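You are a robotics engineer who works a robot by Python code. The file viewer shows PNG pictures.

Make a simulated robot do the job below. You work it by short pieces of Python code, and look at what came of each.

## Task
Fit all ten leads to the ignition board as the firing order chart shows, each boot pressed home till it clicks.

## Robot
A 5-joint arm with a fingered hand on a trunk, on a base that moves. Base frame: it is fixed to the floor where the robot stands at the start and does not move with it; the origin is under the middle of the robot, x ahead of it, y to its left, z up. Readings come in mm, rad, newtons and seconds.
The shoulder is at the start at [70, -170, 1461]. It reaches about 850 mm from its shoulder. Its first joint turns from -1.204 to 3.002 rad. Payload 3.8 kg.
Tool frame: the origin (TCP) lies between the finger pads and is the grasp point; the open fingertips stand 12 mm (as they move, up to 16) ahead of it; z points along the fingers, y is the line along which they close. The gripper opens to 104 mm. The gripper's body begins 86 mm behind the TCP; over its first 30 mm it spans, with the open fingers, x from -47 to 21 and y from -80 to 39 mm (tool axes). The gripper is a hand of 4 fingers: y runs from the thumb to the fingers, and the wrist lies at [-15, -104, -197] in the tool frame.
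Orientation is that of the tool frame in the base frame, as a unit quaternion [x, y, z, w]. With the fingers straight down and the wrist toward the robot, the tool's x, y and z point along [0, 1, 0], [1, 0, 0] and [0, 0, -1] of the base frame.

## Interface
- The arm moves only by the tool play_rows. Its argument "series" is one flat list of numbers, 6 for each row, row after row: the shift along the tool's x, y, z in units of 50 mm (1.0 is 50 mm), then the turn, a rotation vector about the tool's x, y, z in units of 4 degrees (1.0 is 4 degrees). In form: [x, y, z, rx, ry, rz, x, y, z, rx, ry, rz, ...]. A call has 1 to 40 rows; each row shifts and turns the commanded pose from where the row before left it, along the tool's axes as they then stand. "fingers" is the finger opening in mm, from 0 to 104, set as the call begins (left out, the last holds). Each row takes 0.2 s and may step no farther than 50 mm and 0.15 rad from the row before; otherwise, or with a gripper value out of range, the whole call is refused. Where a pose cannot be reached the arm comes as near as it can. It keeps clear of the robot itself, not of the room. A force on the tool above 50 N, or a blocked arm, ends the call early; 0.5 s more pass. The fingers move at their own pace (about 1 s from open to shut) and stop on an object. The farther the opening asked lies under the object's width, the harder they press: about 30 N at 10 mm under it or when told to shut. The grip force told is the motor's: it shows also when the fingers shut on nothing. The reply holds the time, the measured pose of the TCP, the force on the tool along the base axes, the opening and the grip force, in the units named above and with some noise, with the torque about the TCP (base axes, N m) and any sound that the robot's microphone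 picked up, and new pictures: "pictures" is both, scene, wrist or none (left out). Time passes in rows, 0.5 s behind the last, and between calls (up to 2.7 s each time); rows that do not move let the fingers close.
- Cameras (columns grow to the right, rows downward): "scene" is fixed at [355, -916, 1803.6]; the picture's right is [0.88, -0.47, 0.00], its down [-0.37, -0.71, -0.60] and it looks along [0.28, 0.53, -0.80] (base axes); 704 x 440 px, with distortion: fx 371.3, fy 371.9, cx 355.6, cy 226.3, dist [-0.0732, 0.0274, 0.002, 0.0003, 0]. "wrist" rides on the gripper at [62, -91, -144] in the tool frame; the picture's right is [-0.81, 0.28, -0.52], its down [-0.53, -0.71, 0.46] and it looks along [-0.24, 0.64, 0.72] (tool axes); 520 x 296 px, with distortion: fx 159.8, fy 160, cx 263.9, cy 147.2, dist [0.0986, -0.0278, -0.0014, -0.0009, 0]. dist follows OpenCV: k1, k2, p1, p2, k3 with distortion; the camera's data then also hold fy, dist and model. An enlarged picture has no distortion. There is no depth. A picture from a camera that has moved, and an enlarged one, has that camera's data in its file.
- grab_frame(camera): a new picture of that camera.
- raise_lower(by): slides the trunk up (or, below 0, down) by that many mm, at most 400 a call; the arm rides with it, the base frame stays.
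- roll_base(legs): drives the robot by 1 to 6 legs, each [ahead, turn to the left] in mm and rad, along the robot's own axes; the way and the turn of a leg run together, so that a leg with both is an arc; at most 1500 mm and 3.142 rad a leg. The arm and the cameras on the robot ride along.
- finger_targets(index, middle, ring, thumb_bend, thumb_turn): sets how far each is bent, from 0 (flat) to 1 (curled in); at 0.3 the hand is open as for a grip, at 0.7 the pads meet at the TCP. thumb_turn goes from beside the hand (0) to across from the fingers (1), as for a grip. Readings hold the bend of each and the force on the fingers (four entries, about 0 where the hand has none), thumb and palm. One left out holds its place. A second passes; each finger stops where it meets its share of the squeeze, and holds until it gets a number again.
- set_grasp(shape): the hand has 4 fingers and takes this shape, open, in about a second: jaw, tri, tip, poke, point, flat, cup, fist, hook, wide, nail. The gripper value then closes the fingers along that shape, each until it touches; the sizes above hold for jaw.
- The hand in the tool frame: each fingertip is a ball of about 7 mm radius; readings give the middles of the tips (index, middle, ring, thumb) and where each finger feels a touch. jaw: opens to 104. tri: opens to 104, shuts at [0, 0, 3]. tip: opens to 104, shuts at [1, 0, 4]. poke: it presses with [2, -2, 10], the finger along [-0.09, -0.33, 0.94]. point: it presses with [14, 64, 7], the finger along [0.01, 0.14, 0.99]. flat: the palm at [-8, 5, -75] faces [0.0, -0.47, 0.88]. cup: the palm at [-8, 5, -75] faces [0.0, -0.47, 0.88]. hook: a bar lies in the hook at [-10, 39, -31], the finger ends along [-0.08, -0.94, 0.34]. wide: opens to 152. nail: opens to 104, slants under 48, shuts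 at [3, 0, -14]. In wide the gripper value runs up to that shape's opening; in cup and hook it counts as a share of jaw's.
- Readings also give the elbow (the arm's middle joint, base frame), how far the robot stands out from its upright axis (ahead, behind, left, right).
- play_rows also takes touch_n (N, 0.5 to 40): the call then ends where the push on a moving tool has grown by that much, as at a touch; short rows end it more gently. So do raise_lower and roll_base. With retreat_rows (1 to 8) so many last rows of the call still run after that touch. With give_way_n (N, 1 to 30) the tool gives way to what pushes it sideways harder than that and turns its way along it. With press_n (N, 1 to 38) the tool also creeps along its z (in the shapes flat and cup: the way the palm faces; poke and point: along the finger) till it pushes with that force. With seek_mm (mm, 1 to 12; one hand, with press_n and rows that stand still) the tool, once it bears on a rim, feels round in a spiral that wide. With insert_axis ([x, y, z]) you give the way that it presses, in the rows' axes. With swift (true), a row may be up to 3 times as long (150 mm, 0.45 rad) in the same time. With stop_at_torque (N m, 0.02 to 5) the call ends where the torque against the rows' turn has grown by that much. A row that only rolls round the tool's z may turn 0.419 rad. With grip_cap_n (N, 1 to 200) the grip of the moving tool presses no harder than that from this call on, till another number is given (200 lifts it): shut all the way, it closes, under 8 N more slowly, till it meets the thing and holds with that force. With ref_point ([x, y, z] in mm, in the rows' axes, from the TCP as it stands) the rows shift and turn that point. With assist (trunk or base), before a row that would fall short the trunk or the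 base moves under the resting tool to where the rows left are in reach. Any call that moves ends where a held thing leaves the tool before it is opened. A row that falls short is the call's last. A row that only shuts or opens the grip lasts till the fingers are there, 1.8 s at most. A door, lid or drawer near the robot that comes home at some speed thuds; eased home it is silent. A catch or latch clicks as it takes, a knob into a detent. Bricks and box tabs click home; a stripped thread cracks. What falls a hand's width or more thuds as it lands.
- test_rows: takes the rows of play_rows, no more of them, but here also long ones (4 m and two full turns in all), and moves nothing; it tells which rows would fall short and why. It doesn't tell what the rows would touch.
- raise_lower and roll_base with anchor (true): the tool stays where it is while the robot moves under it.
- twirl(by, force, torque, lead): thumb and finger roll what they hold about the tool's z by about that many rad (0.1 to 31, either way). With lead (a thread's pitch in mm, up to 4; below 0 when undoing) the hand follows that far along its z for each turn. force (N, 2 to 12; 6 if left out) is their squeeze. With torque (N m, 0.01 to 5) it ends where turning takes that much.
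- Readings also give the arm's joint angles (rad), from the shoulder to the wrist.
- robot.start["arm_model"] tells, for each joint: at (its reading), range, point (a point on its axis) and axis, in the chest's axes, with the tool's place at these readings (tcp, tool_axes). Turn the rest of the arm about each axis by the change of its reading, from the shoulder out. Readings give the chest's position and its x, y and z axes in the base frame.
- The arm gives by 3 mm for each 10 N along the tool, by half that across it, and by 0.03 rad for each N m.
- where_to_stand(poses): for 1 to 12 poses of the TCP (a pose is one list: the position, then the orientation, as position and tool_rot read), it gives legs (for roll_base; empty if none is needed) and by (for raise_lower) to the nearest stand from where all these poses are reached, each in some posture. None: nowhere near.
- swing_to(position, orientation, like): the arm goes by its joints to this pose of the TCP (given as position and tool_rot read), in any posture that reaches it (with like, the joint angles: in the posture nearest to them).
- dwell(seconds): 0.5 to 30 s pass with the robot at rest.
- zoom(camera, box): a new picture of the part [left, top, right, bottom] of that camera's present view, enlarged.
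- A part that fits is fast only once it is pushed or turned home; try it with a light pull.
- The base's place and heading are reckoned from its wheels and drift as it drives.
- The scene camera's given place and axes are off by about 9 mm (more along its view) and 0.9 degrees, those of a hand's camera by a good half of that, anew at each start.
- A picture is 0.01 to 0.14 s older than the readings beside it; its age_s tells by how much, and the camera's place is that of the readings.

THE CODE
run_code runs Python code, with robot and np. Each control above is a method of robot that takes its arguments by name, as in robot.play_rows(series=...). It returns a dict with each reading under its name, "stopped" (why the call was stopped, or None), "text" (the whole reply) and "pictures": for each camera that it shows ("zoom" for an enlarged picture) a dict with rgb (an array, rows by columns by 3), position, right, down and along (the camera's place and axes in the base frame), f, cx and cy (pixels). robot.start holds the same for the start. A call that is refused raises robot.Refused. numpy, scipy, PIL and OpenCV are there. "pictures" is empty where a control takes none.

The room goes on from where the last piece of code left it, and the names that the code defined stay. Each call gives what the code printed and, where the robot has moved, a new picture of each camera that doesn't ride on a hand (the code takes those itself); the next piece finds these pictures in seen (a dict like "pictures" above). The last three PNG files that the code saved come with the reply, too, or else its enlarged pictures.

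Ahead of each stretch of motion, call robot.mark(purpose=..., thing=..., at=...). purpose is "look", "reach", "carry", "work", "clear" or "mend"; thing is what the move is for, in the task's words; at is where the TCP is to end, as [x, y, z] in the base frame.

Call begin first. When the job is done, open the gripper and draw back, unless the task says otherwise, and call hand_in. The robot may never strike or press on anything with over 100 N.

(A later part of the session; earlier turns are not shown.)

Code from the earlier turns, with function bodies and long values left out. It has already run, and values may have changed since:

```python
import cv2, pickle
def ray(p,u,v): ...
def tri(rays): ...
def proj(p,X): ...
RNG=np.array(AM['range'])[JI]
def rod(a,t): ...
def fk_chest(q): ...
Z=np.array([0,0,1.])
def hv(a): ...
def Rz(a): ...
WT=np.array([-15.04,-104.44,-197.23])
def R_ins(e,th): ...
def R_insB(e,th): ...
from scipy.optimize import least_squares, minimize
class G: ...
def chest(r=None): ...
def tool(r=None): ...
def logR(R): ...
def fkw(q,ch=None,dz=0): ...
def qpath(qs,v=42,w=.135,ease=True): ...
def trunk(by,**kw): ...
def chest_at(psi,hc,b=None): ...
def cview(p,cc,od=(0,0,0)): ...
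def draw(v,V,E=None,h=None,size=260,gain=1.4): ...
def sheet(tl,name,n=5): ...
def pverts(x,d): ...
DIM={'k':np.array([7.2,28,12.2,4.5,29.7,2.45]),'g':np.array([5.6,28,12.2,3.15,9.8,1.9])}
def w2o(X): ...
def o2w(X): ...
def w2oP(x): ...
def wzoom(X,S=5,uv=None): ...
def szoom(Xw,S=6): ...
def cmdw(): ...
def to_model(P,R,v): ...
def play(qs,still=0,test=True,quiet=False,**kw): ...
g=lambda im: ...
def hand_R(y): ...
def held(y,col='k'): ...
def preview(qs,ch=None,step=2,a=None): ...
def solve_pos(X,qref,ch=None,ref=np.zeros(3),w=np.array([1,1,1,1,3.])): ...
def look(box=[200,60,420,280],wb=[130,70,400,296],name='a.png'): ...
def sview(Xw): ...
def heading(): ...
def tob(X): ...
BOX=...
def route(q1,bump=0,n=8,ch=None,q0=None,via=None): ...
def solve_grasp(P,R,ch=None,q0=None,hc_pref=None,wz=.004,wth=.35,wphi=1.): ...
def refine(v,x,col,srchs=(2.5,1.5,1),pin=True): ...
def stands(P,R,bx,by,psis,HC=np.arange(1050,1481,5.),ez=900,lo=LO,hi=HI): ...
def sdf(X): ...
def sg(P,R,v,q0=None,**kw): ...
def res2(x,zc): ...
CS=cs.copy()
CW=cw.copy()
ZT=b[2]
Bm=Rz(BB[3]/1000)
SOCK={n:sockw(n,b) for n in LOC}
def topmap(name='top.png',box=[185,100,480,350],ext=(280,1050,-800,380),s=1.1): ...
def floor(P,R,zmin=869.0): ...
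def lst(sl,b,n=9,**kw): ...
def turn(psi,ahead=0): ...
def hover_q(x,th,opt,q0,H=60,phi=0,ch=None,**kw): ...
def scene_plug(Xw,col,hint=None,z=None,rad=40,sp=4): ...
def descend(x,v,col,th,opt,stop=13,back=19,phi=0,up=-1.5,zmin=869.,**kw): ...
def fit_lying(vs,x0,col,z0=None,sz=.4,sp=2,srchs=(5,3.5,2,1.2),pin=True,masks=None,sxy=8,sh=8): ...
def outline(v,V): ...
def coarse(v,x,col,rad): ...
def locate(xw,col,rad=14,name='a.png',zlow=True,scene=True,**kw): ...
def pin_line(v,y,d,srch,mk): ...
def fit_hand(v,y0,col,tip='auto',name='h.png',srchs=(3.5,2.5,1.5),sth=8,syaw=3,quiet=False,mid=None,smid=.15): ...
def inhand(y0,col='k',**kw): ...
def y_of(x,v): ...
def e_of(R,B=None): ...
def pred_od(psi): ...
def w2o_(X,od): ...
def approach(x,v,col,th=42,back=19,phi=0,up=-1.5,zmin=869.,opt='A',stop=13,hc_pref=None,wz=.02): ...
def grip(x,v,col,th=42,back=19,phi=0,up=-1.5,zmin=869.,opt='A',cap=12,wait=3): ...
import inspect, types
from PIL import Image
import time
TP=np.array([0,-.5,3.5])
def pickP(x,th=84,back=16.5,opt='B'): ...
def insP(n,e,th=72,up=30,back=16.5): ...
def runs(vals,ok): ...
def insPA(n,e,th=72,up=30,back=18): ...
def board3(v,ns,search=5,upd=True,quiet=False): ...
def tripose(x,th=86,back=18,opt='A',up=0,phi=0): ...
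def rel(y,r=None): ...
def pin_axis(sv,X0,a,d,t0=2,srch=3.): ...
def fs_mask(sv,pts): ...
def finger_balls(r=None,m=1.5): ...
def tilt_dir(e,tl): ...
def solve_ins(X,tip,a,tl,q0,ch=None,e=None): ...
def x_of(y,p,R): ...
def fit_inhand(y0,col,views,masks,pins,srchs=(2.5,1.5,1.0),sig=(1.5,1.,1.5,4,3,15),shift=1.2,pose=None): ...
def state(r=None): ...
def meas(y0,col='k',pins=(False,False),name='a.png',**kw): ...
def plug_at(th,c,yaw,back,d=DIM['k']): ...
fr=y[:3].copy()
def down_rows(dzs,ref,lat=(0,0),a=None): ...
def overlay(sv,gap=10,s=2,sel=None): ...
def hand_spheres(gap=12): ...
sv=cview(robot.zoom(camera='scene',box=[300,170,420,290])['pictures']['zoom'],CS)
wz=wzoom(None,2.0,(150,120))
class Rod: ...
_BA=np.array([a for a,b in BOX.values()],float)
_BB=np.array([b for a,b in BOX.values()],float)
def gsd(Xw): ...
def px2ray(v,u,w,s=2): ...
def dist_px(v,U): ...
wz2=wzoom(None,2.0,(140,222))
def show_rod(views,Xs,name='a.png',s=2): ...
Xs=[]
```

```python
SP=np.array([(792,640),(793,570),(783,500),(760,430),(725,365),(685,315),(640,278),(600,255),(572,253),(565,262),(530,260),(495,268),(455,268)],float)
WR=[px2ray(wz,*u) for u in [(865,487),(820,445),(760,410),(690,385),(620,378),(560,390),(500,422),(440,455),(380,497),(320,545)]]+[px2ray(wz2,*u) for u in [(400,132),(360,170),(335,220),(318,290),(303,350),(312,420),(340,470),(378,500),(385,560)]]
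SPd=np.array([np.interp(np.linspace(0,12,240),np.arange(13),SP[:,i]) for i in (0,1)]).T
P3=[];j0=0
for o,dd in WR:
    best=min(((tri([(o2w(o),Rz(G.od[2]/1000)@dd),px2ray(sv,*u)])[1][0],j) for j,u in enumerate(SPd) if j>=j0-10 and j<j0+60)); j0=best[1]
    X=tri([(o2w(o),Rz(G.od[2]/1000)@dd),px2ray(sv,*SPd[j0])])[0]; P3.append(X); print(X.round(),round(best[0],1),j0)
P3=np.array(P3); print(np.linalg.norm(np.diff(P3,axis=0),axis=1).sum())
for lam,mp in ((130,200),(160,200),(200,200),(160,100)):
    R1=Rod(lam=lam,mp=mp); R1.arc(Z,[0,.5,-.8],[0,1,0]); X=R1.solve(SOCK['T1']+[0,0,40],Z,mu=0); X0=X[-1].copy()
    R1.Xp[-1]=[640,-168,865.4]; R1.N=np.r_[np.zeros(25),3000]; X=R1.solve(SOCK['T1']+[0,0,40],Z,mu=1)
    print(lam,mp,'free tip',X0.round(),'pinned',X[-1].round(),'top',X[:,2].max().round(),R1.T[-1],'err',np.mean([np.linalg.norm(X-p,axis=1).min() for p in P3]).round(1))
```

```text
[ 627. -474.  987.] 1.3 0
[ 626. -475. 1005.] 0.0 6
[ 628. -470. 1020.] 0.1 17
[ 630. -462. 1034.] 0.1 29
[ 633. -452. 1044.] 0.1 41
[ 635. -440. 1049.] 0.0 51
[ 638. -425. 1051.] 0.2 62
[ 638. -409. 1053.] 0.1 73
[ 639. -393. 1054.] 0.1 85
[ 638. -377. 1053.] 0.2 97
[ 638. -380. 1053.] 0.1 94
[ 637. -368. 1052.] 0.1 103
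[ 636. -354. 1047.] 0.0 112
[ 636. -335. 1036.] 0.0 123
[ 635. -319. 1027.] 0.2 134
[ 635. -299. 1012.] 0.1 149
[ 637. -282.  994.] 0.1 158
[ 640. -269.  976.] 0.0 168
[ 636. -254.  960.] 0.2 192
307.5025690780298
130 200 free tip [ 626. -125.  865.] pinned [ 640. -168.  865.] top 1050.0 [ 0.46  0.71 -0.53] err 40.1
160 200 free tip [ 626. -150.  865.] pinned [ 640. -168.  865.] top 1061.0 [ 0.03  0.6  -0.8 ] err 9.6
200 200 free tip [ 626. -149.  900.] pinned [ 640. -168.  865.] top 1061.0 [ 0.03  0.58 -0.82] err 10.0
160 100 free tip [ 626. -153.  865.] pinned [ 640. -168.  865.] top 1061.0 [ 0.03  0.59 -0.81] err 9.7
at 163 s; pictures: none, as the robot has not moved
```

```python
LAM=150
def dense(X,step=8):
    X=np.asarray(X,float); s=np.r_[0,np.cumsum(np.linalg.norm(np.diff(X,axis=0),axis=1))]; t=np.linspace(0,s[-1],int(s[-1]/step)+2); return np.stack([np.interp(t,s,X[:,i]) for i in range(3)],1)
G.cab={'1':dense(np.vstack([P3[[0,1,2,3,4,5,6,7,8,9,11,12,13,14,15,16,17,18]],[[638,-212,918],[640,-168,865]]]))}
def body(q,ch,gap):
    pc,Rc,pts,_=fk_chest(q); p=ch[0]+ch[1]@pc; R=ch[1]@Rc; nm,C,r=HS(gap); el=ch[0]+ch[1]@pts[2]; W=p+R@WT
    return nm+['fore1','fore2','fore3','elbow'],np.vstack([p+C@R.T,[W+(el-W)*t for t in (.25,.5,.75,1)]]),np.r_[r,46,55,55,72],p,R
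import functools
HS=functools.lru_cache(None)(lambda gap:hand_spheres(gap))
def clr(q,ch=None,gap=10,extra=None,od=None,skip=(),tips=True,nocab=()):
    """(hard clearance, part, obstacle),(soft clearance, part, cable)"""
    ch=ch or chest(); nm,X,r,p,R=body(q,ch,gap)
    if extra is not None: ex=np.atleast_2d(extra); X=np.vstack([X,p+ex[:,:3]@R.T]); r=np.r_[r,ex[:,3]]; nm=nm+['plug']*len(ex)
    od=G.od if od is None else od; X=X@Rz(od[2]/1000).T+[od[0],od[1],0]; D=sdf(X); best=(999,'','')
    tp=np.array([n in('idx0','mid0','th0','idx1','mid1','th1') for n in nm])
    for o,d in D.items():
        if o in skip: continue
        d=d-r
        if not tips and o=='table': d=d+20*tp
        i=d.argmin()
        if d[i]<best[0]: best=(round(float(d[i]),1),nm[i],o)
    soft=(999,'','')
    for o,C in G.cab.items():
        if o in nocab: continue
        d=np.linalg.norm(X[:,None]-C,axis=-1).min(1)-r-3.5; i=d.argmin()
        if d[i]<soft[0]: soft=(round(float(d[i]),1),nm[i],o)
    return best,soft
def margin(q): return float(min((q-RNG[:,0]).min(),(RNG[:,1]-q).min(),q[2]-.25))
def bpos(): return o2w(chest()[0])[:2]
def cands(P,R,b,psis,gap=10,**kw):
    out=[]
    for ps,hc,q,E in stands(P,R,b[0],b[1],psis,ez=930):
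        h,s=clr(q,chest_at(ps,hc,b),gap,od=np.zeros(3),**kw); out.append(dict(psi=ps,hc=hc,q=q,hard=h,soft=s,m=margin(q),b=np.array(b)))
    return out
def cost(c,o):
    return abs(c['psi']-o['psi'])/40+.5*(abs(c['psi']-o['psi'])>1.5)+abs(c['hc']-o['hc'])/150+np.abs(c['q']-o['q']).max()/1.0+max(0,.3-c['m'])*5+max(0,12-c['hard'][0])/4+max(0,10-c['soft'][0])/25+np.linalg.norm(c['b']-o['b'])/150+1.5*(np.linalg.norm(c['b']-o['b'])>15)
def now(): return dict(psi=heading(),hc=chest()[0][2],q=G.q,b=bpos())
def pr(cs,o=None,n=6):
    o=o or now()
    cs=sorted(cs,key=lambda c:cost(c,o))
    for c in cs[:n]: print('  ',{k:v for k,v in c.items() if k not in('psi','hc','q','hard','soft','m','b','P','R')},'b',c['b'].round(),'psi %.0f hc %.0f'%(c['psi'],c['hc']),c['q'],c['hard'],c['soft'],'cost %.1f'%cost(c,o))
    return cs
def psis_(lo=-90,hi=96,st=3): h=heading(); a=np.arange(-60,61)*st+h; return a[(a>=lo)&(a<=hi)]
def ins_pose(n,e,th,opt,tl=0,side=0,up=0,back=17.5,pin=30):
    """pin tip `up` above the mouth; the plug leans forward by tl and to the left by side"""
    R=(R_ins if opt=='A' else R_insB)(e,th); R=rod(hv(e),-np.radians(side))@rod(hv(e+90),np.radians(tl))@R
    a=np.array([-np.sin(np.radians(th))*(1 if opt=='A' else -1),0,np.cos(np.radians(th))]); return SOCK[n]+[0,0,up]-R@(TP+a*(back+pin)),R
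def plan_ins(n,opt,es,b=None,th=64,psis=None,**kw):
    out=[]; b=bpos() if b is None else b
    for e in es:
        P,R=ins_pose(n,e,th,opt,up=-18,**kw); Ph,Rh=ins_pose(n,e,th,opt,up=-30,**kw)
        for c in cands(P,R,b,psis_() if psis is None else psis):
            ch=chest_at(c['psi'],c['hc']-12,b); h,s=clr(c['q'],ch,12,od=np.zeros(3),skip=('boot '+n,)); h2=clr(c['q'],ch,12,od=np.zeros(3),skip=('boot '+n,'cap' if n[0] in 'TC' else {'c1':'bankL','c3':'bankL','c5':'bankL','c7':'bankL','mod':'mod','coil':'coil','coilS':'coil'}.get(n,'bankR')))[0]
            c.update(e=e,opt=opt,hard=h2,soft=s); out.append(c)
    return out
def plan_pick(xw,opts='AB',b=None,th=87,psis=None):
    out=[]; b=bpos() if b is None else b
    for opt in opts:
        P,R=tripose(xw,th,17.5 if opt=='A' else 16.5,opt)
        for c in cands(P,R,b,psis_() if psis is None else psis,gap=30,tips=False): c.update(opt=opt); out.append(c)
    return out
xB2=scene_plug([758,244],'k',hint=9); xB1=scene_plug([798,289],'k',hint=9)
print('pick B2 far'); cp=pr(plan_pick(xB2),n=10)
print('T8'); ci=pr(plan_ins('T8','A',range(20,81,10)),n=10)
print('c8'); c8=pr(plan_ins('c8','A',range(-40,41,10),th=55)+plan_ins('c8','B',range(-40,41,10),th=55),n=10)
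```

```text
scene plug [758.58 245.61 870.07   9.35   0.79  -4.32] 1.09 (131, 0.24)
scene plug [798.76 290.88 870.06   9.28   0.45  -4.74] 1.08 (131, 0.22)
pick B2 far
   {'opt': 'A'} b [-0.  1.] psi 75 hc 1125 [-0.88  1.88  0.79  1.02  1.52] (20.0, 'idx0', 'table') (296.1, 'elbow', '1') cost 4.3
   {'opt': 'A'} b [-0.  1.] psi 72 hc 1092 [-0.86  1.97  0.8   1.04  1.57] (20.0, 'idx0', 'table') (284.4, 'elbow', '1') cost 4.3
   {'opt': 'A'} b [-0.  1.] psi 78 hc 1151 [-0.9   1.8   0.76  1.01  1.48] (20.0, 'idx0', 'table') (305.6, 'elbow', '1') cost 4.4
   {'opt': 'A'} b [-0.  1.] psi 81 hc 1171 [-0.92  1.73  0.73  1.01  1.45] (20.0, 'idx0', 'table') (311.0, 'fore2', '1') cost 4.4
   {'opt': 'A'} b [-0.  1.] psi 84 hc 1187 [-0.92  1.66  0.68  1.03  1.42] (20.2, 'idx0', 'table') (314.6, 'fore2', '1') cost 4.4
   {'opt': 'A'} b [-0.  1.] psi 93 hc 1213 [-0.93  1.47  0.47  1.13  1.36] (20.6, 'idx0', 'table') (321.5, 'cam', '1') cost 4.6
   {'opt': 'B'} b [-0.  1.] psi 84 hc 1221 [ 0.81  0.95  0.46 -1.79  2.01] (20.6, 'idx0', 'table') (370.7, 'ring3', '1') cost 5.9
T8
   {'e': 50, 'opt': 'A'} b [-0.  1.] psi 24 hc 1347 [-0.25  1.11  0.53  0.79  2.47] (18.7, 'th0', 'boot T1') (30.2, 'th0', '1') cost 0.2
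   {'e': 50, 'opt': 'A'} b [-0.  1.] psi 21 hc 1329 [-0.28  1.15  0.68  0.69  2.5 ] (18.6, 'th0', 'boot T1') (30.1, 'th0', '1') cost 0.8
   {'e': 60, 'opt': 'A'} b [-0.  1.] psi 24 hc 1267 [-0.34  1.27  0.52  0.99  2.58] (21.0, 'th0', 'boot T1') (31.0, 'idx0', '1') cost 0.9
   {'e': 40, 'opt': 'A'} b [-0.  1.] psi 21 hc 1401 [-0.14  0.98  0.59  0.57  2.36] (16.3, 'th0', 'boot T1') (27.8, 'th0', '1') cost 1.1
   {'e': 40, 'opt': 'A'} b [-0.  1.] psi 18 hc 1376 [-0.19  1.03  0.79  0.44  2.4 ] (16.3, 'th0', 'boot T1') (27.8, 'th0', '1') cost 1.2
   {'e': 50, 'opt': 'A'} b [-0.  1.] psi 18 hc 1304 [-0.31  1.21  0.83  0.61  2.54] (18.6, 'th0', 'boot T1') (30.2, 'th0', '1') cost 1.2
   {'e': 40, 'opt': 'A'} b [-0.  1.] psi 15 hc 1339 [-0.25  1.11  0.98  0.32  2.47] (16.3, 'th0', 'boot T1') (27.8, 'th0', '1') cost 1.2
   {'e': 40, 'opt': 'A'} b [-0.  1.] psi 24 hc 1413 [-0.1   0.96  0.41  0.68  2.34] (16.5, 'th0', 'boot T1') (27.9, 'th0', '1') cost 1.3
   {'e': 60, 'opt': 'A'} b [-0.  1.] psi 21 hc 1249 [-0.35  1.32  0.65  0.91  2.61] (20.9, 'th0', 'boot T1') (30.9, 'idx0', '1') cost 1.5
   {'e': 50, 'opt': 'A'} b [-0.  1.] psi 15 hc 1269 [-0.34  1.29  0.97  0.53  2.61] (18.6, 'th0', 'boot T1') (30.2, 'th0', '1') cost 1.6
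c8
   {'e': 0, 'opt': 'A'} b [-0.  1.] psi 24 hc 1338 [-0.07  1.08  0.7  -0.3   2.61] (25.2, 'palm3', 'cap') (77.0, 'cam', '1') cost 1.1
   {'e': -10, 'opt': 'A'} b [-0.  1.] psi 24 hc 1322 [-0.08  1.1   0.84 -0.59  2.71] (19.8, 'palm3', 'cap') (57.7, 'flange', '1') cost 1.6
   {'e': 0, 'opt': 'A'} b [-0.  1.] psi 21 hc 1344 [ 0.08  1.02  0.66 -0.29  2.44] (25.1, 'palm3', 'cap') (76.9, 'cam', '1') cost 1.7
   {'e': 0, 'opt': 'A'} b [-0.  1.] psi 18 hc 1347 [ 0.21  0.96  0.64 -0.29  2.3 ] (25.2, 'palm3', 'cap') (77.0, 'cam', '1') cost 1.7
   {'e': 0, 'opt': 'A'} b [-0.  1.] psi 15 hc 1346 [ 0.31  0.91  0.63 -0.3   2.18] (25.1, 'palm3', 'cap') (76.9, 'cam', '1') cost 1.8
   {'e': 0, 'opt': 'A'} b [-0.  1.] psi 12 hc 1342 [ 0.39  0.86  0.63 -0.32  2.08] (25.1, 'palm3', 'cap') (76.9, 'cam', '1') cost 1.9
   {'e': -20, 'opt': 'A'} b [-0.  1.] psi 24 hc 1303 [-0.    1.09  0.9  -0.84  2.72] (13.6, 'palm2', 'cap') (32.1, 'flange', '1') cost 2.0
   {'e': 10, 'opt': 'A'} b [-0.  1.] psi 27 hc 1315 [-0.29  1.19  0.64 -0.04  2.78] (37.1, 'palm3', 'cap') (97.3, 'cam', '1') cost 2.0
   {'e': 0, 'opt': 'A'} b [-0.  1.] psi 9 hc 1336 [ 0.46  0.81  0.65 -0.35  1.99] (25.1, 'palm3', 'cap') (76.9, 'cam', '1') cost 2.1
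   {'e': 10, 'opt': 'A'} b [-0.  1.] psi 30 hc 1338 [-0.17  1.12  0.4   0.1   2.67] (37.3, 'palm3', 'cap') (97.5, 'cam', '1') cost 2.1
at 163 s; pictures: 456_zoom.png, 457_zoom.png
```

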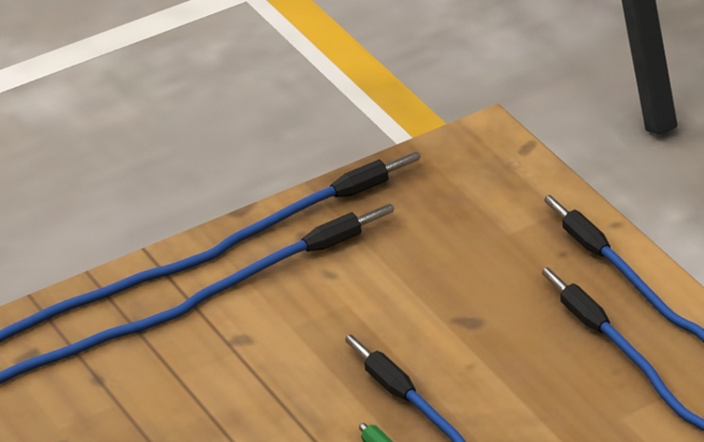

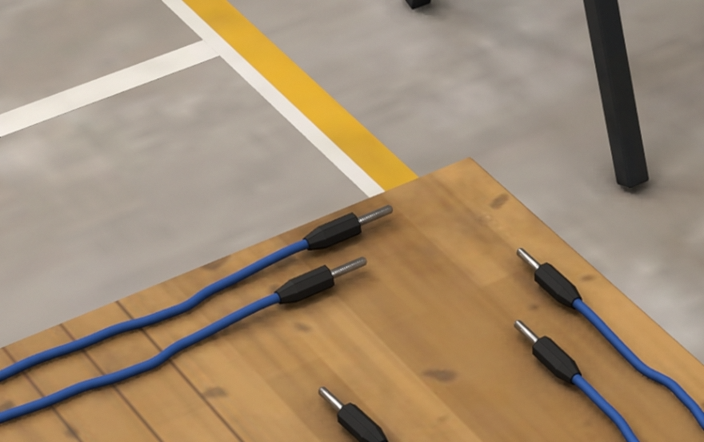

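```python
def pclr(qs,ch=None,**kw):
    L=[clr(q,ch,**kw) for q in qs]; i=int(np.argmin([l[0][0] for l in L])); j=int(np.argmin([l[1][0] for l in L])); return L[i][0]+(i,),L[j][1]+(j,)
def sweep(q,psi0,psi1,hc0,hc1,**kw):
    n=int(max(abs(psi1-psi0)/1.5,abs(hc1-hc0)/15))+2; L=[clr(q,chest_at(a,h),**kw) for a,h in zip(np.linspace(psi0,psi1,n),np.linspace(hc0,hc1,n))]
    i=int(np.argmin([l[0][0] for l in L])); j=int(np.argmin([l[1][0] for l in L])); return L[i][0]+(round(i/(n-1),2),),L[j][1]+(round(j/(n-1),2),)
def shifted(dX,q0=None,ch=None,ref=TP,wr=60):
    """joints that shift the hand by dX (odometry axes), turning it as little as it can"""
    ch=ch or chest(); q0=G.q if q0 is None else q0; p0,R0=fkw(q0,ch)
    def f(q):
        p,R=fkw(q,ch); return np.r_[p+R@ref-(p0+R0@ref+dX),wr*logR(R@R0.T)*.2]
    return least_squares(f,np.clip(q0,RNG[:,0]+.031,RNG[:,1]-.031),bounds=(RNG[:,0]+.03,RNG[:,1]-.03)).x
def retreat(back=45,up=14):
    p,R=cmdw(); e=hv(e_of(R)); q1=shifted(-e*back*.4+Z*up*.45); return [q1,shifted(-e*back+Z*up*1.3)]
c=[c for c in cp if c['opt']=='A' and abs(c['psi']-75)<1.6][0]; print(c)
od2=pred_od(c['psi']); xo=np.r_[w2o_(xB2[:3],od2),xB2[3]-np.degrees(od2[2]/1000),0,0]
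P,R=tripose(xo,87,17.5,'A'); ch2=chest_at(c['psi'],c['hc']); qf,dz,e=solve_grasp(P,R,ch2,c['q'],hc_pref=c['hc'],wz=.01); print(qf,dz,e); hcf=c['hc']+dz
rt=retreat(); qs=qpath(rt+route(qf,bump=35,q0=rt[-1],via=-30*hv(50))); preview(qs,step=3); print(len(qs),pclr(qs[2:],gap=30))
print('turn',sweep(qf,heading(),c['psi'],chest()[0][2],chest()[0][2],gap=30)); print('trunk',sweep(qf,c['psi'],c['psi'],chest()[0][2],hcf+22,gap=30))
```

```text
{'psi': np.float64(74.74026113178702), 'hc': np.float64(1125.2995768202165), 'q': array([-0.88,  1.88,  0.79,  1.02,  1.52]), 'hard': (20.0, 'idx0', 'table'), 'soft': (296.1, 'elbow', '1'), 'm': 0.2669606839637024, 'b': array([-0.25,  1.4 ]), 'opt': 'A'}
[-0.88  1.89  0.82  0.99  1.51] 2.3119179262520526 [ 0.  0. -0.  0.  0.  0.]
  tcp [ 612. -501.  975.] wrist [ 415. -584. 1041.] cam [ 474. -529. 1091.] elbow [ 246. -406. 1187.] pin [ 0.24  0.34 -0.91]
  tcp [ 595. -520. 1018.] wrist [ 413. -621. 1101.] cam [ 460. -548. 1138.] elbow [ 249. -423. 1225.] pin [ 0.2   0.19 -0.96]
  tcp [ 600. -508. 1054.] wrist [ 446. -624. 1167.] cam [ 472. -534. 1181.] elbow [ 262. -434. 1273.] pin [ 0.19 -0.04 -0.98]
  tcp [ 612. -488. 1079.] wrist [ 488. -606. 1224.] cam [ 489. -512. 1212.] elbow [ 284. -431. 1319.] pin [ 0.24 -0.25 -0.94]
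  tcp [ 631. -459. 1093.] wrist [ 538. -566. 1265.] cam [ 513. -482. 1229.] elbow [ 314. -415. 1358.] pin [ 0.35 -0.4  -0.85]
  tcp [ 654. -425. 1094.] wrist [ 586. -511. 1288.] cam [ 541. -448. 1234.] elbow [ 349. -387. 1388.] pin [ 0.48 -0.47 -0.74]
  tcp [ 658. -419. 1093.] wrist [ 593. -501. 1290.] cam [ 546. -442. 1234.] elbow [ 355. -382. 1391.] pin [ 0.51 -0.48 -0.72]
17 ((39.6, 'idx0', 'boot T1', 0), (30.6, 'th0', '1', 14))
turn ((96.4, 'th1', 'boot T1', 0.0), (30.9, 'th0', '1', 0.0))
trunk ((21.5, 'idx0', 'table', 1.0), (315.6, 'elbow', '1', 1.0))
at 163 s; pictures: none, as the robot has not moved
```

```python
def mk(purpose,thing,X): robot.mark(purpose=purpose,thing=thing,at=[float(a) for a in np.round(X)])
mk('clear','boot in tower 1',fkw(qf)[0])
r=play(qs,fingers=32)
sv=szoom(SOCK['T1']+[0,0,20]); d=DIM['k']; xT=np.r_[SOCK['T1'],0,90,0]; im1=draw(sv,pverts(xT,d),size=460,h=80)
mk('reach','blue lead for tower 8',P)
r=turn(c['psi'])
od2=G.od; xo=w2oP(xB2); P,R=tripose(xo,87,17.5,'A'); q2,dz,e=solve_grasp(P,R,hc_pref=hcf,wz=.01); print(q2-G.q,dz,e)
r=trunk(dz+24)
xp,v=locate(xB2,'k',name='b.png'); sheet([im1],'a.png')
```

```text
t 166.6 stop None pos [ 658.3 -419.9 1092.5] F [-0.5, 0.1, -1.0] M [0.04, 0.0, -0.02] gap 31.6 grip 0.1 hc 1346.1 psi 23.8 
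t 169.8 stop None pos [ 735.   262.9 1092.1] F [0.4, -0.6, 0.1] M [-0.01, 0.02, 0.0] gap 31.6 grip 0.0 hc 1346.1 psi 76.0 
[-0.01 -0.03 -0.02  0.02  0.  ] -212.03935822317982 [ 0.  0. -0.  0.  0.  0.]
t 172.4 stop None pos [733.7 264.3 905.2] F [0.2, 0.0, 0.4] M [0.0, -0.02, 0.01] gap 31.6 grip 0.2 hc 1158.0 psi 75.9 
located [753.89 257.2  870.73   8.31  -0.89  -0.93] moved [-3.13  6.98  0.67 -1.54] scene shift [-0.03 -0.07 -0.14] (189, 0.23) od [  0.83  -0.14 -15.54]
at 172 s; pictures: scene, b.png, a.png
```

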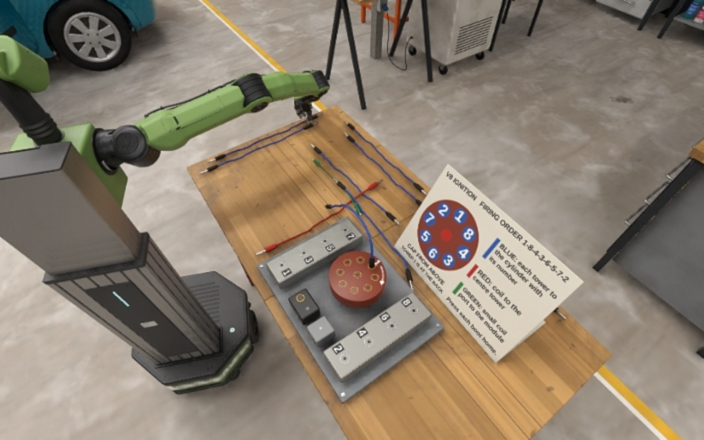

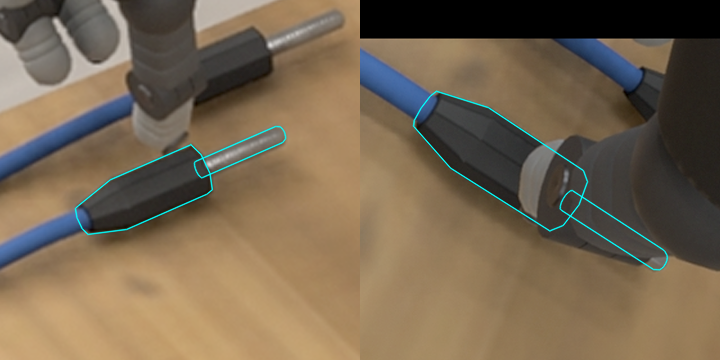

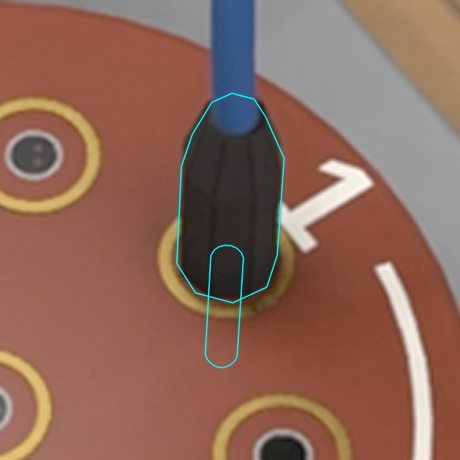

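```python
def tablepose(x,opt,th=88,back=None,phi=2.,zt=None):
    back=back or (18.3 if opt=='A' else 16.8); best=None
    for s in (1,-1):
        P,R=tripose(np.r_[x[:4],0,0],th,back,opt,0,s*phi); k=(R@np.array([0,-1.,0]))[2]
        if best is None or k<best[0]: best=(k,P,R)
    _,P,R=best; low=min((P+R@np.array(t))[2] for t in ((7.5,16,4),(-9,16,3.3),(0,-17,2.3)))
    return P+[0,0,(zt or ZT)+6.9-low],R
def pick_down(xp,v,opt,go=True,press=.8,**kw):
    P,R=tablepose(xp,opt,**kw); Pm,Rm=to_model(P-[0,0,press],R,v); q,e=sg(Pm,Rm,None); q2,dz,e2=solve_grasp(Pm,Rm,hc_pref=chest()[0][2],wz=.25,wth=.6,wphi=.9); print('arm only',e,'| with trunk',round(dz,1),e2,'P',P)
    if not go: return
    if abs(e[3])<2.5 and abs(e[4])<2.5 and abs(e[5])<3 and np.abs(e[:3]).max()<.4:
        qm=sg(Pm+[0,0,14],Rm,None)[0]; q3=sg(Pm+[0,0,3],Rm,None)[0]; r=play(qpath([qm,q3],v=9,ease=False)+[q],touch_n=5)
    else:
        assert dz<-6
        if dz>-17: raise Exception('low hover')
        play(qpath([q2],v=12)); r=trunk(dz,touch_n=3)
    return r
pick_down(xp,v,'A',go=False)
```

```text
arm only [-0.  -0.   0.  -0.1 -2.8 -0.4] | with trunk -2.1 [-0.  -0.   0.  -0.1 -2.5 -0.3] P [735.6  254.91 873.48]
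at 172 s; pictures: none, as the robot has not moved
```

```python
src=inspect.getsource(pick_down).replace('abs(e[4])<2.5','abs(e[4])<3.3'); exec(src)
r=pick_down(xp,v,'A'); print(r['fingertips'],r.get('touch'))
v=wzoom(xp[:3]-15*hv(xp[3]),4); x2,E=refine(v,xp,'k',pin=False); y=y_of(x2,v); print(x2,len(E),y); rel(y)
sheet([draw(v,pverts(x2,d),E,size=460,h=140),draw(sview(o2w(x2[:3])),pverts(x2,d),size=460,h=70)],'a.png')
```

```text
arm only [-0.  -0.   0.  -0.1 -2.8 -0.4] | with trunk -2.1 [-0.  -0.   0.  -0.1 -2.5 -0.3] P [735.6  254.91 873.48]
t 174.7 stop stopped in row 5: the force on the tool changed by as much as was asked; the commanded pose now lies on the row's line, as far along as the tool got pos [735.8 254.7 872.5] F [0.1, -0.4, 1.4] M [-0.02, -0.01, -0.01] gap 32.2 grip 0.1 hc 1158.0 psi 75.9 {'touch': [None, None, None, [4.1, -27.4, 12.1]], 'stopped in row 5': "the force on the tool changed by as much as was asked; the commanded pose now lies on the row's line, as far along as the tool got"}
[[8.5, 22.6, 4.2], [-9.6, 22.9, 4.0], [-25.2, -7.3, -56.0], [0.2, -24.5, 2.7]] [None, None, None, [4.1, -27.4, 12.1]]
[754.52 256.28 870.72   8.25  -0.57   1.6 ] 105 [-18.79  -1.17   3.21  85.93   0.14   0.  ]
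   index back 27.1 boot outward by -2.9 side 23.8
   middle back 9.1 boot outward by -1.4 side 24.1
   thumb back 19.0 boot outward by -0.8 side -23.3
at 175 s; pictures: scene, a.png
```

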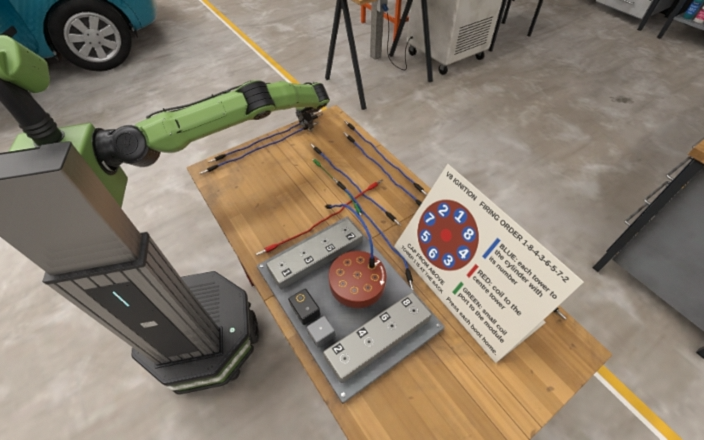

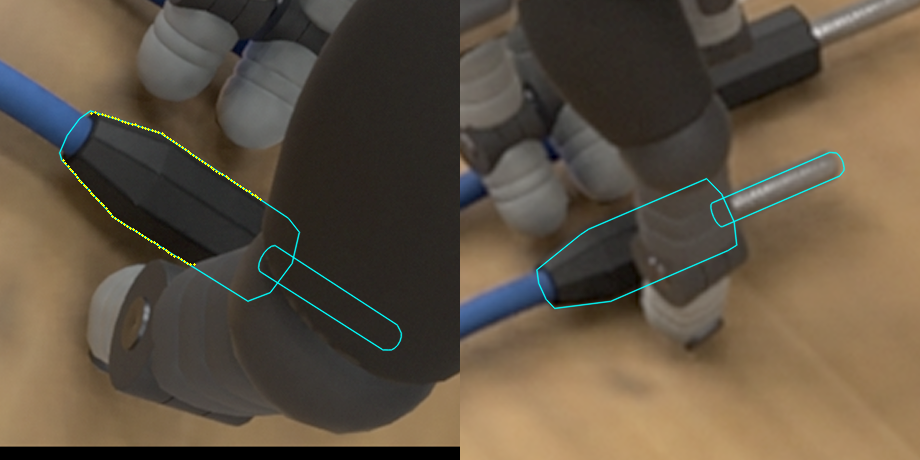

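```python
r=play([],still=3,fingers=0,grip_cap_n=23); print(r['finger forces'],r['fingertips'])
y0=y.copy(); y0[1]=-2; y=meas(y0,pins=(False,True)); YH=y.copy()
def rod_from(Xs,**kw):
    R=Rod(lam=LAM,**kw); D=dense(Xs,2); s=np.r_[0,np.cumsum(np.linalg.norm(np.diff(D,axis=0),axis=1))]; t=np.r_[0,np.cumsum(R.l)]; t=t*s[-1]/t[-1]
    X=np.stack([np.interp(t,s,D[:,i]) for i in range(3)],1); T=np.diff(X,axis=0); R.T=T/np.linalg.norm(T,axis=1)[:,None]; return R
def simulate(R,steps,y,show=4,it=150,pt=True):
    """steps: list of (q,psi,hc[,b])"""
    a=hand_R(y)[:,0]; rear=y[:3]-40*a; out=[]
    for i,s in enumerate(steps):
        p,B=fkw(s[0],chest_at(s[1],s[2],s[3] if len(s)>3 else None)); X=R.solve(p+B@rear,-B@a,it=it); 
        if R.N is not None and i==0: X=R.solve(p+B@rear,-B@a,it=it)
        out.append(X.copy())
        dc=min([(np.linalg.norm(X[:,None]-C,axis=-1).min().round(),k) for k,C in G.cab.items()] or [(999,'')])
        if pt and (i%show==0 or i==len(steps)-1): print('   tcp',p.round(),'tail',X[-1].round(),'dir',R.T[-1].round(2),'near',dc)
    return out
def seq(parts,q=None,psi=None,hc=None):
    q=G.q if q is None else q; psi=heading() if psi is None else psi; hc=chest()[0][2] if hc is None else hc; out=[(q,psi,hc)]
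    for k,v in parts:
        if k=='trunk': out+=[(q,psi,h) for h in np.linspace(hc,v,int(abs(v-hc)/25)+2)[1:]]; hc=v
        if k=='turn': out+=[(q,a,hc) for a in np.linspace(psi,v,int(abs(v-psi)/2.2)+2)[1:]]; psi=v
        if k=='arm': out+=[(x,psi,hc) for x in v]; q=v[-1]
    return out
def seqclr(S,y=None,gap=10,col='k',skip0=1,**kw):
    ex=None
    if y is not None: tp,a=held(y,col); ex=np.array([[*(tp-a*2.5),2.5],[*(y[:3]-a*5),7.5]])
    L=[clr(q,chest_at(a_,h),gap,extra=ex,**kw) for q,a_,h in S[skip0:]]; i=int(np.argmin([l[0][0] for l in L])); j=int(np.argmin([l[1][0] for l in L])); print('  hard',L[i][0],i+skip0,'soft',L[j][1],j+skip0,'of',len(S))
def solve_ins(X,tip,a,tl,q0,ch=None,e=None,side=0.):
    """point `tip` at X; the pin's end swung back by -tl degrees (plug leaning forward) and the plug leaning left by side"""
    ch=ch or chest()
    def f(x):
        p,R=fkw(x[:5],ch,x[5]); ee=e_of(R); dn=-Z+hv(ee)*np.tan(np.radians(tl))-hv(ee+90)*np.tan(np.radians(side)); dn/=np.linalg.norm(dn); r=np.r_[p+R@tip-X,200*(R@a-dn)]
        return np.r_[r,x[5]] if e is None else np.r_[r,3*((ee-e+180)%360-180)]
    s=least_squares(f,np.r_[q0,0.],x_scale=[1,1,1,1,1,300]); return s.x[:5],s.x[5],e_of(fkw(s.x[:5],ch)[1]),np.abs(s.fun).max()
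tip,a=held(y); ball=tip-2.55*a
PSI,HC_=21,1300; ch=chest_at(PSI,HC_); od2=pred_od(PSI)
qh,_,e,er=solve_ins(w2o_(SOCK['T8'],od2)+[0,0,22],ball,a,-16,np.array([-.3,1.2,.6,.8,2.5]),ch,side=8); print(qh,e,er)
qm=solve_pos(np.array([600,120,1110.]),.6*G.q+.4*qh,chest_at(heading(),HC_)); print(qm,fkw(qm,chest_at(heading(),HC_))[0])
A1=route(qm,n=7,ch=chest_at(heading(),HC_),q0=G.q); A2=route(qh,n=8,bump=10,ch=ch,q0=qm)
S=seq([('trunk',HC_),('arm',A1),('turn',PSI),('arm',A2)]); seqclr(S,y)
p,R=tool(); RD=rod_from([p+R@(y[:3]-40*a),[365,198,866.5],[298,188,866]]); t0=time.time(); out=simulate(RD,S,y); print(time.time()-t0)
```

```text
t 177.1 stop None pos [735.9 254.5 872.5] F [-0.1, -0.5, 0.6] M [0.01, 0.02, 0.03] gap 9.1 grip 23.3 hc 1158.1 psi 75.9 {'mean force': [0.08, -0.48, 1.3], 'touch': [[7.6, 6.7, 4.2], [-8.7, 7.3, 4.0], None, [-0.7, -9.2, 3.9]]}
[10.1, 10.4, 0.0, 0.0, 21.4, 0.1] [[9.2, 10.6, 4.9], [-8.6, 11.5, 4.2], [-25.2, -6.5, -63.8], [0.5, -13.6, 3.0]]
in hand [-18.33  -1.62   2.4   85.29   0.07   0.06] [-0.95  0.39  0.04] [78, 90] 0.21 tip [-48.03  -1.59   4.84]
   index back 27.2 boot outward by -4.8 side 12.3
   middle back 9.5 boot outward by -2.6 side 13.1
   thumb back 18.7 boot outward by -2.1 side -12.0
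[-0.17  1.18  0.55  1.02  2.41] 65.30754226792294 3.882485644091105e-06
[-0.78  1.57  0.65  1.86  2.71] [ 602.41  124.5  1105.1 ]
  hard (19.3, 'plug', 'cap') 46 soft (23.3, 'idx0', '1') 46 of 47
   tcp [735. 254. 873.] tail [287. 187. 871.] dir [-0.99 -0.14  0.03] near (np.float64(402.0), '1')
   tcp [735. 254. 967.] tail [302. 189. 868.] dir [-0.99 -0.14 -0.04] near (np.float64(406.0), '1')
   tcp [ 698.  218. 1040.] tail [306. 190. 864.] dir [-0.93 -0.17 -0.32] near (np.float64(426.0), '1')
   tcp [ 621.  143. 1092.] tail [351. 208. 865.] dir [-0.53 -0.1  -0.84] near (np.float64(403.0), '1')
   tcp [ 613.   55. 1105.] tail [475. 271. 865.] dir [-0.37  0.23 -0.9 ] near (np.float64(345.0), '1')
   tcp [ 614.  -39. 1105.] tail [560. 219. 865.] dir [-0.19  0.38 -0.9 ] near (np.float64(275.0), '1')
   tcp [ 601. -133. 1105.] tail [610. 133. 865.] dir [-0.06  0.42 -0.9 ] near (np.float64(209.0), '1')
   tcp [ 573. -223. 1105.] tail [633.  37. 865.] dir [ 0.03  0.42 -0.9 ] near (np.float64(153.0), '1')
   tcp [ 533. -308. 1105.] tail [634. -61. 865.] dir [ 0.1   0.41 -0.91] near (np.float64(99.0), '1')
   tcp [ 479. -385. 1105.] tail [ 619. -158.  865.] dir [ 0.17  0.39 -0.91] near (np.float64(23.0), '1')
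   tcp [ 491. -439. 1089.] tail [ 605. -205.  865.] dir [ 0.15  0.33 -0.93] near (np.float64(42.0), '1')
   tcp [ 576. -477. 1044.] tail [ 606. -203.  865.] dir [ 0.11  0.34 -0.93] near (np.float64(39.0), '1')
   tcp [ 618. -496. 1014.] tail [ 606. -201.  864.] dir [-0.03  0.41 -0.91] near (np.float64(25.0), '1')
0.9709823131561279
at 177 s; pictures: scene, a.png
```

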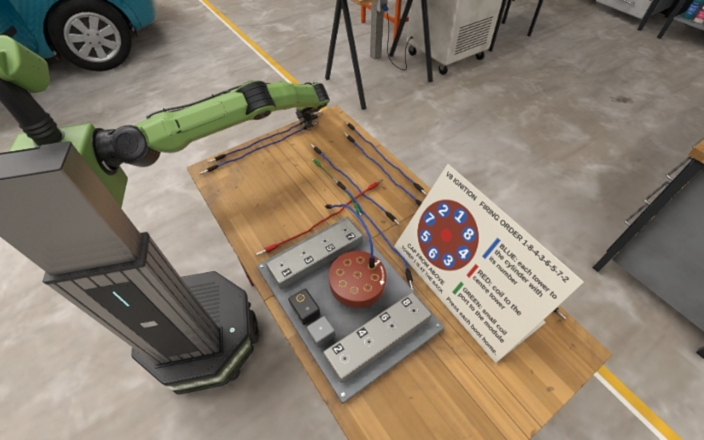

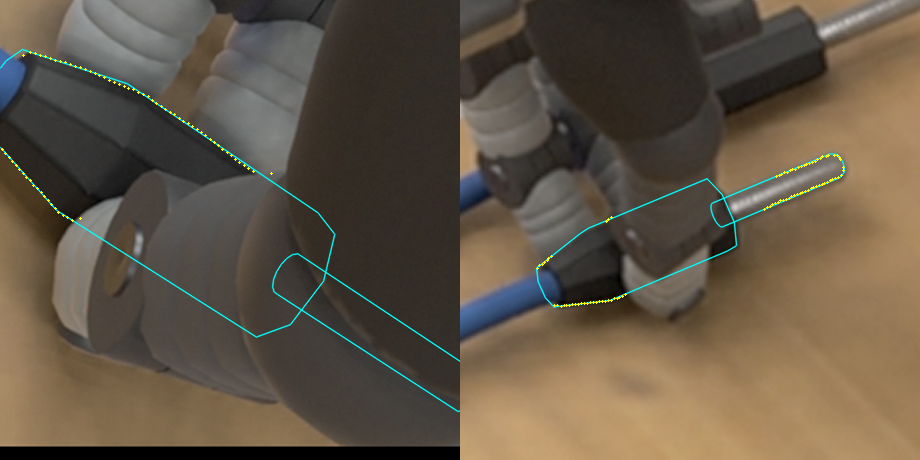

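```python
p,R=tool(); ch1=chest_at(heading(),HC_)
for Xm,w in (([560,60,1080.],0.),([560,0,1060.],0.),([540,100,1100.],0.)):
    qm=solve_pos(np.array(Xm),(1-w)*G.q+w*qh,ch1); pm_,Rm_=fkw(qm,ch1); print(qm,pm_.round(),'pin',Rm_@a)
    A1=route(qm,n=7,ch=ch1,q0=G.q); A2=route(qh,n=8,bump=10,ch=ch,q0=qm)
    S=seq([('trunk',HC_),('arm',A1),('turn',PSI),('arm',A2)]); seqclr(S,y)
    RD=rod_from([p+R@(y[:3]-40*a),[365,198,866.5],[298,188,866]]); out=simulate(RD,S,y,show=6)
```

```text
[-1.03  1.55  0.74  1.86  2.73] [ 566.   73. 1056.] pin [-0.04 -0.64 -0.77]
  hard (19.3, 'plug', 'cap') 46 soft (8.2, 'flange', '1') 27 of 47
   tcp [735. 254. 873.] tail [287. 187. 871.] dir [-0.99 -0.14  0.03] near (np.float64(402.0), '1')
   tcp [ 735.  254. 1015.] tail [317. 191. 865.] dir [-0.97 -0.14 -0.17] near (np.float64(411.0), '1')
   tcp [ 590.   99. 1050.] tail [286. 190. 865.] dir [-0.74 -0.13 -0.66] near (np.float64(348.0), '1')
   tcp [ 569.  -36. 1056.] tail [376. 213. 865.] dir [-0.71  0.3  -0.64] near (np.float64(254.0), '1')
   tcp [ 546. -164. 1056.] tail [483. 161. 865.] dir [-0.41  0.64 -0.65] near (np.float64(174.0), '1')
   tcp [ 494. -284. 1056.] tail [553.  49. 865.] dir [-0.09  0.75 -0.66] near (np.float64(148.0), '1')
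   tcp [ 416. -389. 1056.] tail [572. -86. 865.] dir [ 0.16  0.73 -0.66] near (np.float64(94.0), '1')
   tcp [ 503. -458. 1044.] tail [ 569. -138.  865.] dir [ 0.07  0.67 -0.74] near (np.float64(76.0), '1')
   tcp [ 618. -496. 1014.] tail [ 571. -152.  865.] dir [-0.13  0.74 -0.66] near (np.float64(25.0), '1')
[-1.03  1.39  0.64  1.86  2.73] [ 571.   16. 1028.] pin [-0.16 -0.63 -0.76]
  hard (19.3, 'plug', 'cap') 46 soft (-13.2, 'flange', '1') 23 of 47
   tcp [735. 254. 873.] tail [287. 187. 871.] dir [-0.99 -0.14  0.03] near (np.float64(402.0), '1')
   tcp [ 735.  254. 1015.] tail [317. 191. 865.] dir [-0.97 -0.14 -0.17] near (np.float64(411.0), '1')
   tcp [ 594.   50. 1025.] tail [285. 192. 865.] dir [-0.82  0.04 -0.56] near (np.float64(294.0), '1')
   tcp [ 563.  -93. 1028.] tail [394. 198. 865.] dir [-0.71  0.46 -0.53] near (np.float64(195.0), '1')
   tcp [ 527. -219. 1028.] tail [495. 130. 865.] dir [-0.37  0.75 -0.54] near (np.float64(136.0), '1')
   tcp [ 464. -333. 1028.] tail [555.  12. 865.] dir [-0.04  0.84 -0.55] near (np.float64(123.0), '1')
   tcp [ 375. -430. 1028.] tail [ 566. -124.  865.] dir [ 0.23  0.8  -0.55] near (np.float64(85.0), '1')
   tcp [ 481. -476. 1029.] tail [ 560. -169.  865.] dir [-0.    0.61 -0.79] near (np.float64(77.0), '1')
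   tcp [ 618. -496. 1014.] tail [ 560. -168.  865.] dir [-0.17  0.65 -0.74] near (np.float64(25.0), '1')
[-0.9   1.57  0.87  1.86  2.73] [ 543.  116. 1080.] pin [-0.04 -0.52 -0.85]
  hard (19.3, 'plug', 'cap') 46 soft (17.7, 'flange', '1') 28 of 47
   tcp [735. 254. 873.] tail [287. 187. 871.] dir [-0.99 -0.14  0.03] near (np.float64(402.0), '1')
   tcp [ 735.  254. 1015.] tail [317. 191. 865.] dir [-0.97 -0.14 -0.17] near (np.float64(411.0), '1')
   tcp [ 570.  136. 1070.] tail [285. 188. 865.] dir [-0.62 -0.19 -0.76] near (np.float64(391.0), '1')
   tcp [ 555.   10. 1080.] tail [398. 244. 865.] dir [-0.57  0.26 -0.78] near (np.float64(305.0), '1')
   tcp [ 543. -116. 1080.] tail [519. 181. 865.] dir [-0.26  0.55 -0.79] near (np.float64(221.0), '1')
   tcp [ 502. -237. 1080.] tail [585.  55. 865.] dir [-0.01  0.6  -0.8 ] near (np.float64(169.0), '1')
   tcp [ 435. -345. 1080.] tail [596. -86. 865.] dir [ 0.18  0.58 -0.8 ] near (np.float64(85.0), '1')
   tcp [ 514. -436. 1056.] tail [ 589. -139.  865.] dir [ 0.13  0.57 -0.81] near (np.float64(58.0), '1')
   tcp [ 618. -496. 1014.] tail [ 590. -150.  865.] dir [-0.07  0.75 -0.66] near (np.float64(25.0), '1')
at 177 s; pictures: none, as the robot has not moved
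```

```python
for HC_,Xm,w,PSI in ((1340,[560,0,1070.],0.,21),(1340,[540,-60,1050.],0.,21),(1330,[560,-20,1040.],1.,21),(1330,[540,-80,1030.],1.,21)):
    ch=chest_at(PSI,HC_); ch1=chest_at(heading(),HC_)
    qh,_,e,er=solve_ins(w2o_(SOCK['T8'],od2)+[0,0,22],ball,a,-16,np.array([-.3,1.2,.6,.8,2.5]),ch,side=8)
    qm=solve_pos(np.array(Xm),(1-w)*G.q+w*qh,ch1); pm_,Rm_=fkw(qm,ch1); print(HC_,qh,round(e),qm,pm_.round(),'pin',Rm_@a)
    A1=route(qm,n=7,ch=ch1,q0=G.q); A2=route(qh,n=8,bump=10,ch=ch,q0=qm)
    S=seq([('trunk',HC_),('arm',A1),('turn',PSI),('arm',A2)]); seqclr(S,y)
    RD=rod_from([p+R@(y[:3]-40*a),[365,198,866.5],[298,188,866]]); out=simulate(RD,S,y,show=8)
```

```text
1340 [-0.13  1.1   0.52  0.95  2.34] 60 [-1.03  1.36  0.65  1.86  2.71] [ 563.    5. 1060.] pin [-0.19 -0.61 -0.77]
  hard (19.3, 'plug', 'cap') 48 soft (14.5, 'flange', '1') 25 of 49
   tcp [735. 254. 873.] tail [287. 187. 871.] dir [-0.99 -0.14  0.03] near (np.float64(402.0), '1')
   tcp [ 735.  254. 1055.] tail [335. 194. 865.] dir [-0.95 -0.14 -0.29] near (np.float64(415.0), '1')
   tcp [ 563.  -17. 1060.] tail [365. 209. 865.] dir [-0.74  0.2  -0.64] near (np.float64(271.0), '1')
   tcp [ 532. -186. 1060.] tail [512. 141. 865.] dir [-0.33  0.67 -0.66] near (np.float64(168.0), '1')
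   tcp [ 451. -337. 1060.] tail [583. -29. 865.] dir [ 0.08  0.74 -0.67] near (np.float64(113.0), '1')
   tcp [ 328. -457. 1060.] tail [ 564. -215.  865.] dir [ 0.36  0.65 -0.67] near (np.float64(84.0), '1')
   tcp [ 619. -496. 1014.] tail [ 565. -212.  864.] dir [-0.26  0.35 -0.9 ] near (np.float64(24.0), '1')
1340 [-0.13  1.1   0.52  0.95  2.34] 60 [-1.03  1.19  0.57  1.86  2.73] [ 548.  -52. 1029.] pin [-0.32 -0.58 -0.75]
  hard (19.3, 'plug', 'cap') 48 soft (-8.4, 'wrist', '1') 21 of 49
   tcp [735. 254. 873.] tail [287. 187. 871.] dir [-0.99 -0.14  0.03] near (np.float64(402.0), '1')
   tcp [ 735.  254. 1055.] tail [335. 194. 865.] dir [-0.95 -0.14 -0.29] near (np.float64(415.0), '1')
   tcp [ 545.  -73. 1029.] tail [368. 197. 865.] dir [-0.78  0.36 -0.51] near (np.float64(216.0), '1')
   tcp [ 498. -234. 1029.] tail [504. 113. 865.] dir [-0.32  0.78 -0.53] near (np.float64(151.0), '1')
   tcp [ 404. -373. 1029.] tail [566. -57. 865.] dir [ 0.12  0.83 -0.54] near (np.float64(102.0), '1')
   tcp [ 273. -477. 1029.] tail [ 538. -230.  865.] dir [ 0.47  0.68 -0.56] near (np.float64(112.0), '1')
   tcp [ 619. -496. 1014.] tail [ 540. -226.  864.] dir [-0.37  0.26 -0.89] near (np.float64(24.0), '1')
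1330 [-0.14  1.12  0.53  0.96  2.36] 62 [-1.03  1.29  0.61  1.86  2.7 ] [ 561.  -19. 1038.] pin [-0.22 -0.6  -0.77]
  hard (19.3, 'plug', 'cap') 47 soft (0.0, 'flange', '1') 22 of 48
   tcp [735. 254. 873.] tail [287. 187. 871.] dir [-0.99 -0.14  0.03] near (np.float64(402.0), '1')
   tcp [ 711.  216. 1042.] tail [312. 193. 864.] dir [-0.97 -0.08 -0.25] near (np.float64(407.0), '1')
   tcp [ 558.  -62. 1038.] tail [373. 201. 865.] dir [-0.75  0.34 -0.57] near (np.float64(226.0), '1')
   tcp [ 513. -227. 1038.] tail [510. 116. 865.] dir [-0.31  0.75 -0.58] near (np.float64(146.0), '1')
   tcp [ 420. -371. 1038.] tail [570. -54. 865.] dir [ 0.11  0.8  -0.59] near (np.float64(103.0), '1')
   tcp [ 346. -472. 1038.] tail [ 552. -214.  865.] dir [ 0.2   0.7  -0.69] near (np.float64(94.0), '1')
   tcp [ 619. -496. 1014.] tail [ 553. -210.  864.] dir [-0.28  0.36 -0.89] near (np.float64(25.0), '1')
1330 [-0.14  1.12  0.53  0.96  2.36] 62 [-1.03  1.15  0.52  1.86  2.73] [ 548.  -74. 1011.] pin [-0.36 -0.58 -0.73]
  hard (19.3, 'plug', 'cap') 47 soft (-17.6, 'wrist', '1') 18 of 48
   tcp [735. 254. 873.] tail [287. 187. 871.] dir [-0.99 -0.14  0.03] near (np.float64(402.0), '1')
   tcp [ 709.  209. 1038.] tail [308. 193. 864.] dir [-0.97 -0.05 -0.25] near (np.float64(403.0), '1')
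   tcp [ 540. -115. 1011.] tail [386. 187. 865.] dir [-0.74  0.5  -0.44] near (np.float64(179.0), '1')
   tcp [ 480. -273. 1011.] tail [511.  85. 865.] dir [-0.26  0.85 -0.46] near (np.float64(139.0), '1')
   tcp [ 376. -405. 1011.] tail [559. -87. 865.] dir [ 0.17  0.87 -0.47] near (np.float64(100.0), '1')
   tcp [ 301. -490. 1015.] tail [ 527. -231.  865.] dir [ 0.25  0.76 -0.61] near (np.float64(122.0), '1')
   tcp [ 619. -496. 1014.] tail [ 529. -225.  864.] dir [-0.38  0.28 -0.88] near (np.float64(25.0), '1')
at 177 s; pictures: none, as the robot has not moved
```

```python
HC_,PSI=1340,21; ch1=chest_at(heading(),HC_)
qm=solve_pos(np.array([560,0,1072.]),G.q,ch1)
mk('carry','blue lead to tower 8',SOCK['T8']+[0,0,66])
def gripinfo(): print('    ',G.last['finger forces'],G.last['fingertips'][:2],G.last['fingertips'][3]); assert G.last['finger_gap']>5 and G.last['finger forces'][4]>5
trunk(HC_-chest()[0][2]); gripinfo()
play(qpath(route(qm,n=7),v=45)); gripinfo()
turn(PSI); gripinfo()
qh,_,e,er=solve_ins(w2o(SOCK['T8'])+[0,0,22],ball,a,-16,np.array([-.13,1.1,.52,.95,2.34]),side=8); print(qh,e,er)
qs=qpath(route(qh,n=8,bump=14),v=45); seqclr(seq([('arm',qs)]),y)
play(qs); gripinfo()
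look(box=[280,170,440,310],wb=[130,100,360,290])
```

```text
t 179.8 stop None pos [ 736.1  254.1 1054.1] F [-0.7, -0.2, -0.7] M [-0.03, -0.01, 0.0] gap 9.6 grip 23.5 hc 1338.8 psi 75.9 {'touch': [[6.8, 6.9, 3.6], [-8.8, 6.7, 4.0], None, [-0.4, -9.4, 3.8]]}
     [10.8, 10.9, 0.0, 0.0, 21.4, 0.0] [[7.6, 11.3, 4.4], [-8.8, 11.8, 2.9]] [0.5, -13.6, 3.0]
t 183.8 stop None pos [ 561.7    7.5 1060.7] F [-0.4, -0.6, -0.8] M [-0.02, -0.02, 0.0] gap 8.9 grip 23.0 hc 1338.9 psi 75.9 {'touch': [[5.7, 7.0, 3.6], [-8.8, 5.9, 3.3], None, [-1.1, -8.4, 3.3]]}
     [10.6, 10.3, 0.1, 0.0, 20.5, 0.1] [[7.8, 10.9, 4.0], [-8.8, 11.8, 2.9]] [-0.3, -13.2, 3.0]
t 186.9 stop None pos [ 332.9 -453.3 1058.3] F [0.2, -0.1, -0.2] M [-0.04, 0.0, -0.01] gap 8.4 grip 23.4 hc 1339.0 psi 21.5 {'touch': [[9.5, 6.8, 5.0], [-8.2, 7.0, 5.1], None, [-0.7, -8.0, 4.6]]}
     [9.1, 10.7, 0.0, 0.0, 19.7, 0.0] [[9.6, 11.1, 4.8], [-8.4, 10.7, 3.4]] [-1.0, -12.3, 2.4]
[-0.13  1.1   0.5   0.97  2.34] 60.93127955804087 3.882485533068802e-06
  hard (14.3, 'plug', 'boot T1') 11 soft (12.6, 'th0', '1') 11 of 12
t 190.0 stop None pos [ 618.1 -499.1 1015.1] F [-0.2, -0.1, -0.3] M [-0.01, 0.0, 0.01] gap 8.4 grip 15.7 hc 1339.0 psi 21.6 {'touch': [[8.2, 6.8, 5.6], [-10.3, 5.6, 5.3], None, [-1.4, -8.7, 4.1]]}
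     [7.2, 7.6, 0.1, 0.0, 15.5, 0.0] [[8.8, 10.3, 3.8], [-9.7, 9.5, 3.9]] [0.4, -13.1, 2.7]
at 190 s; pictures: scene, a.png
```

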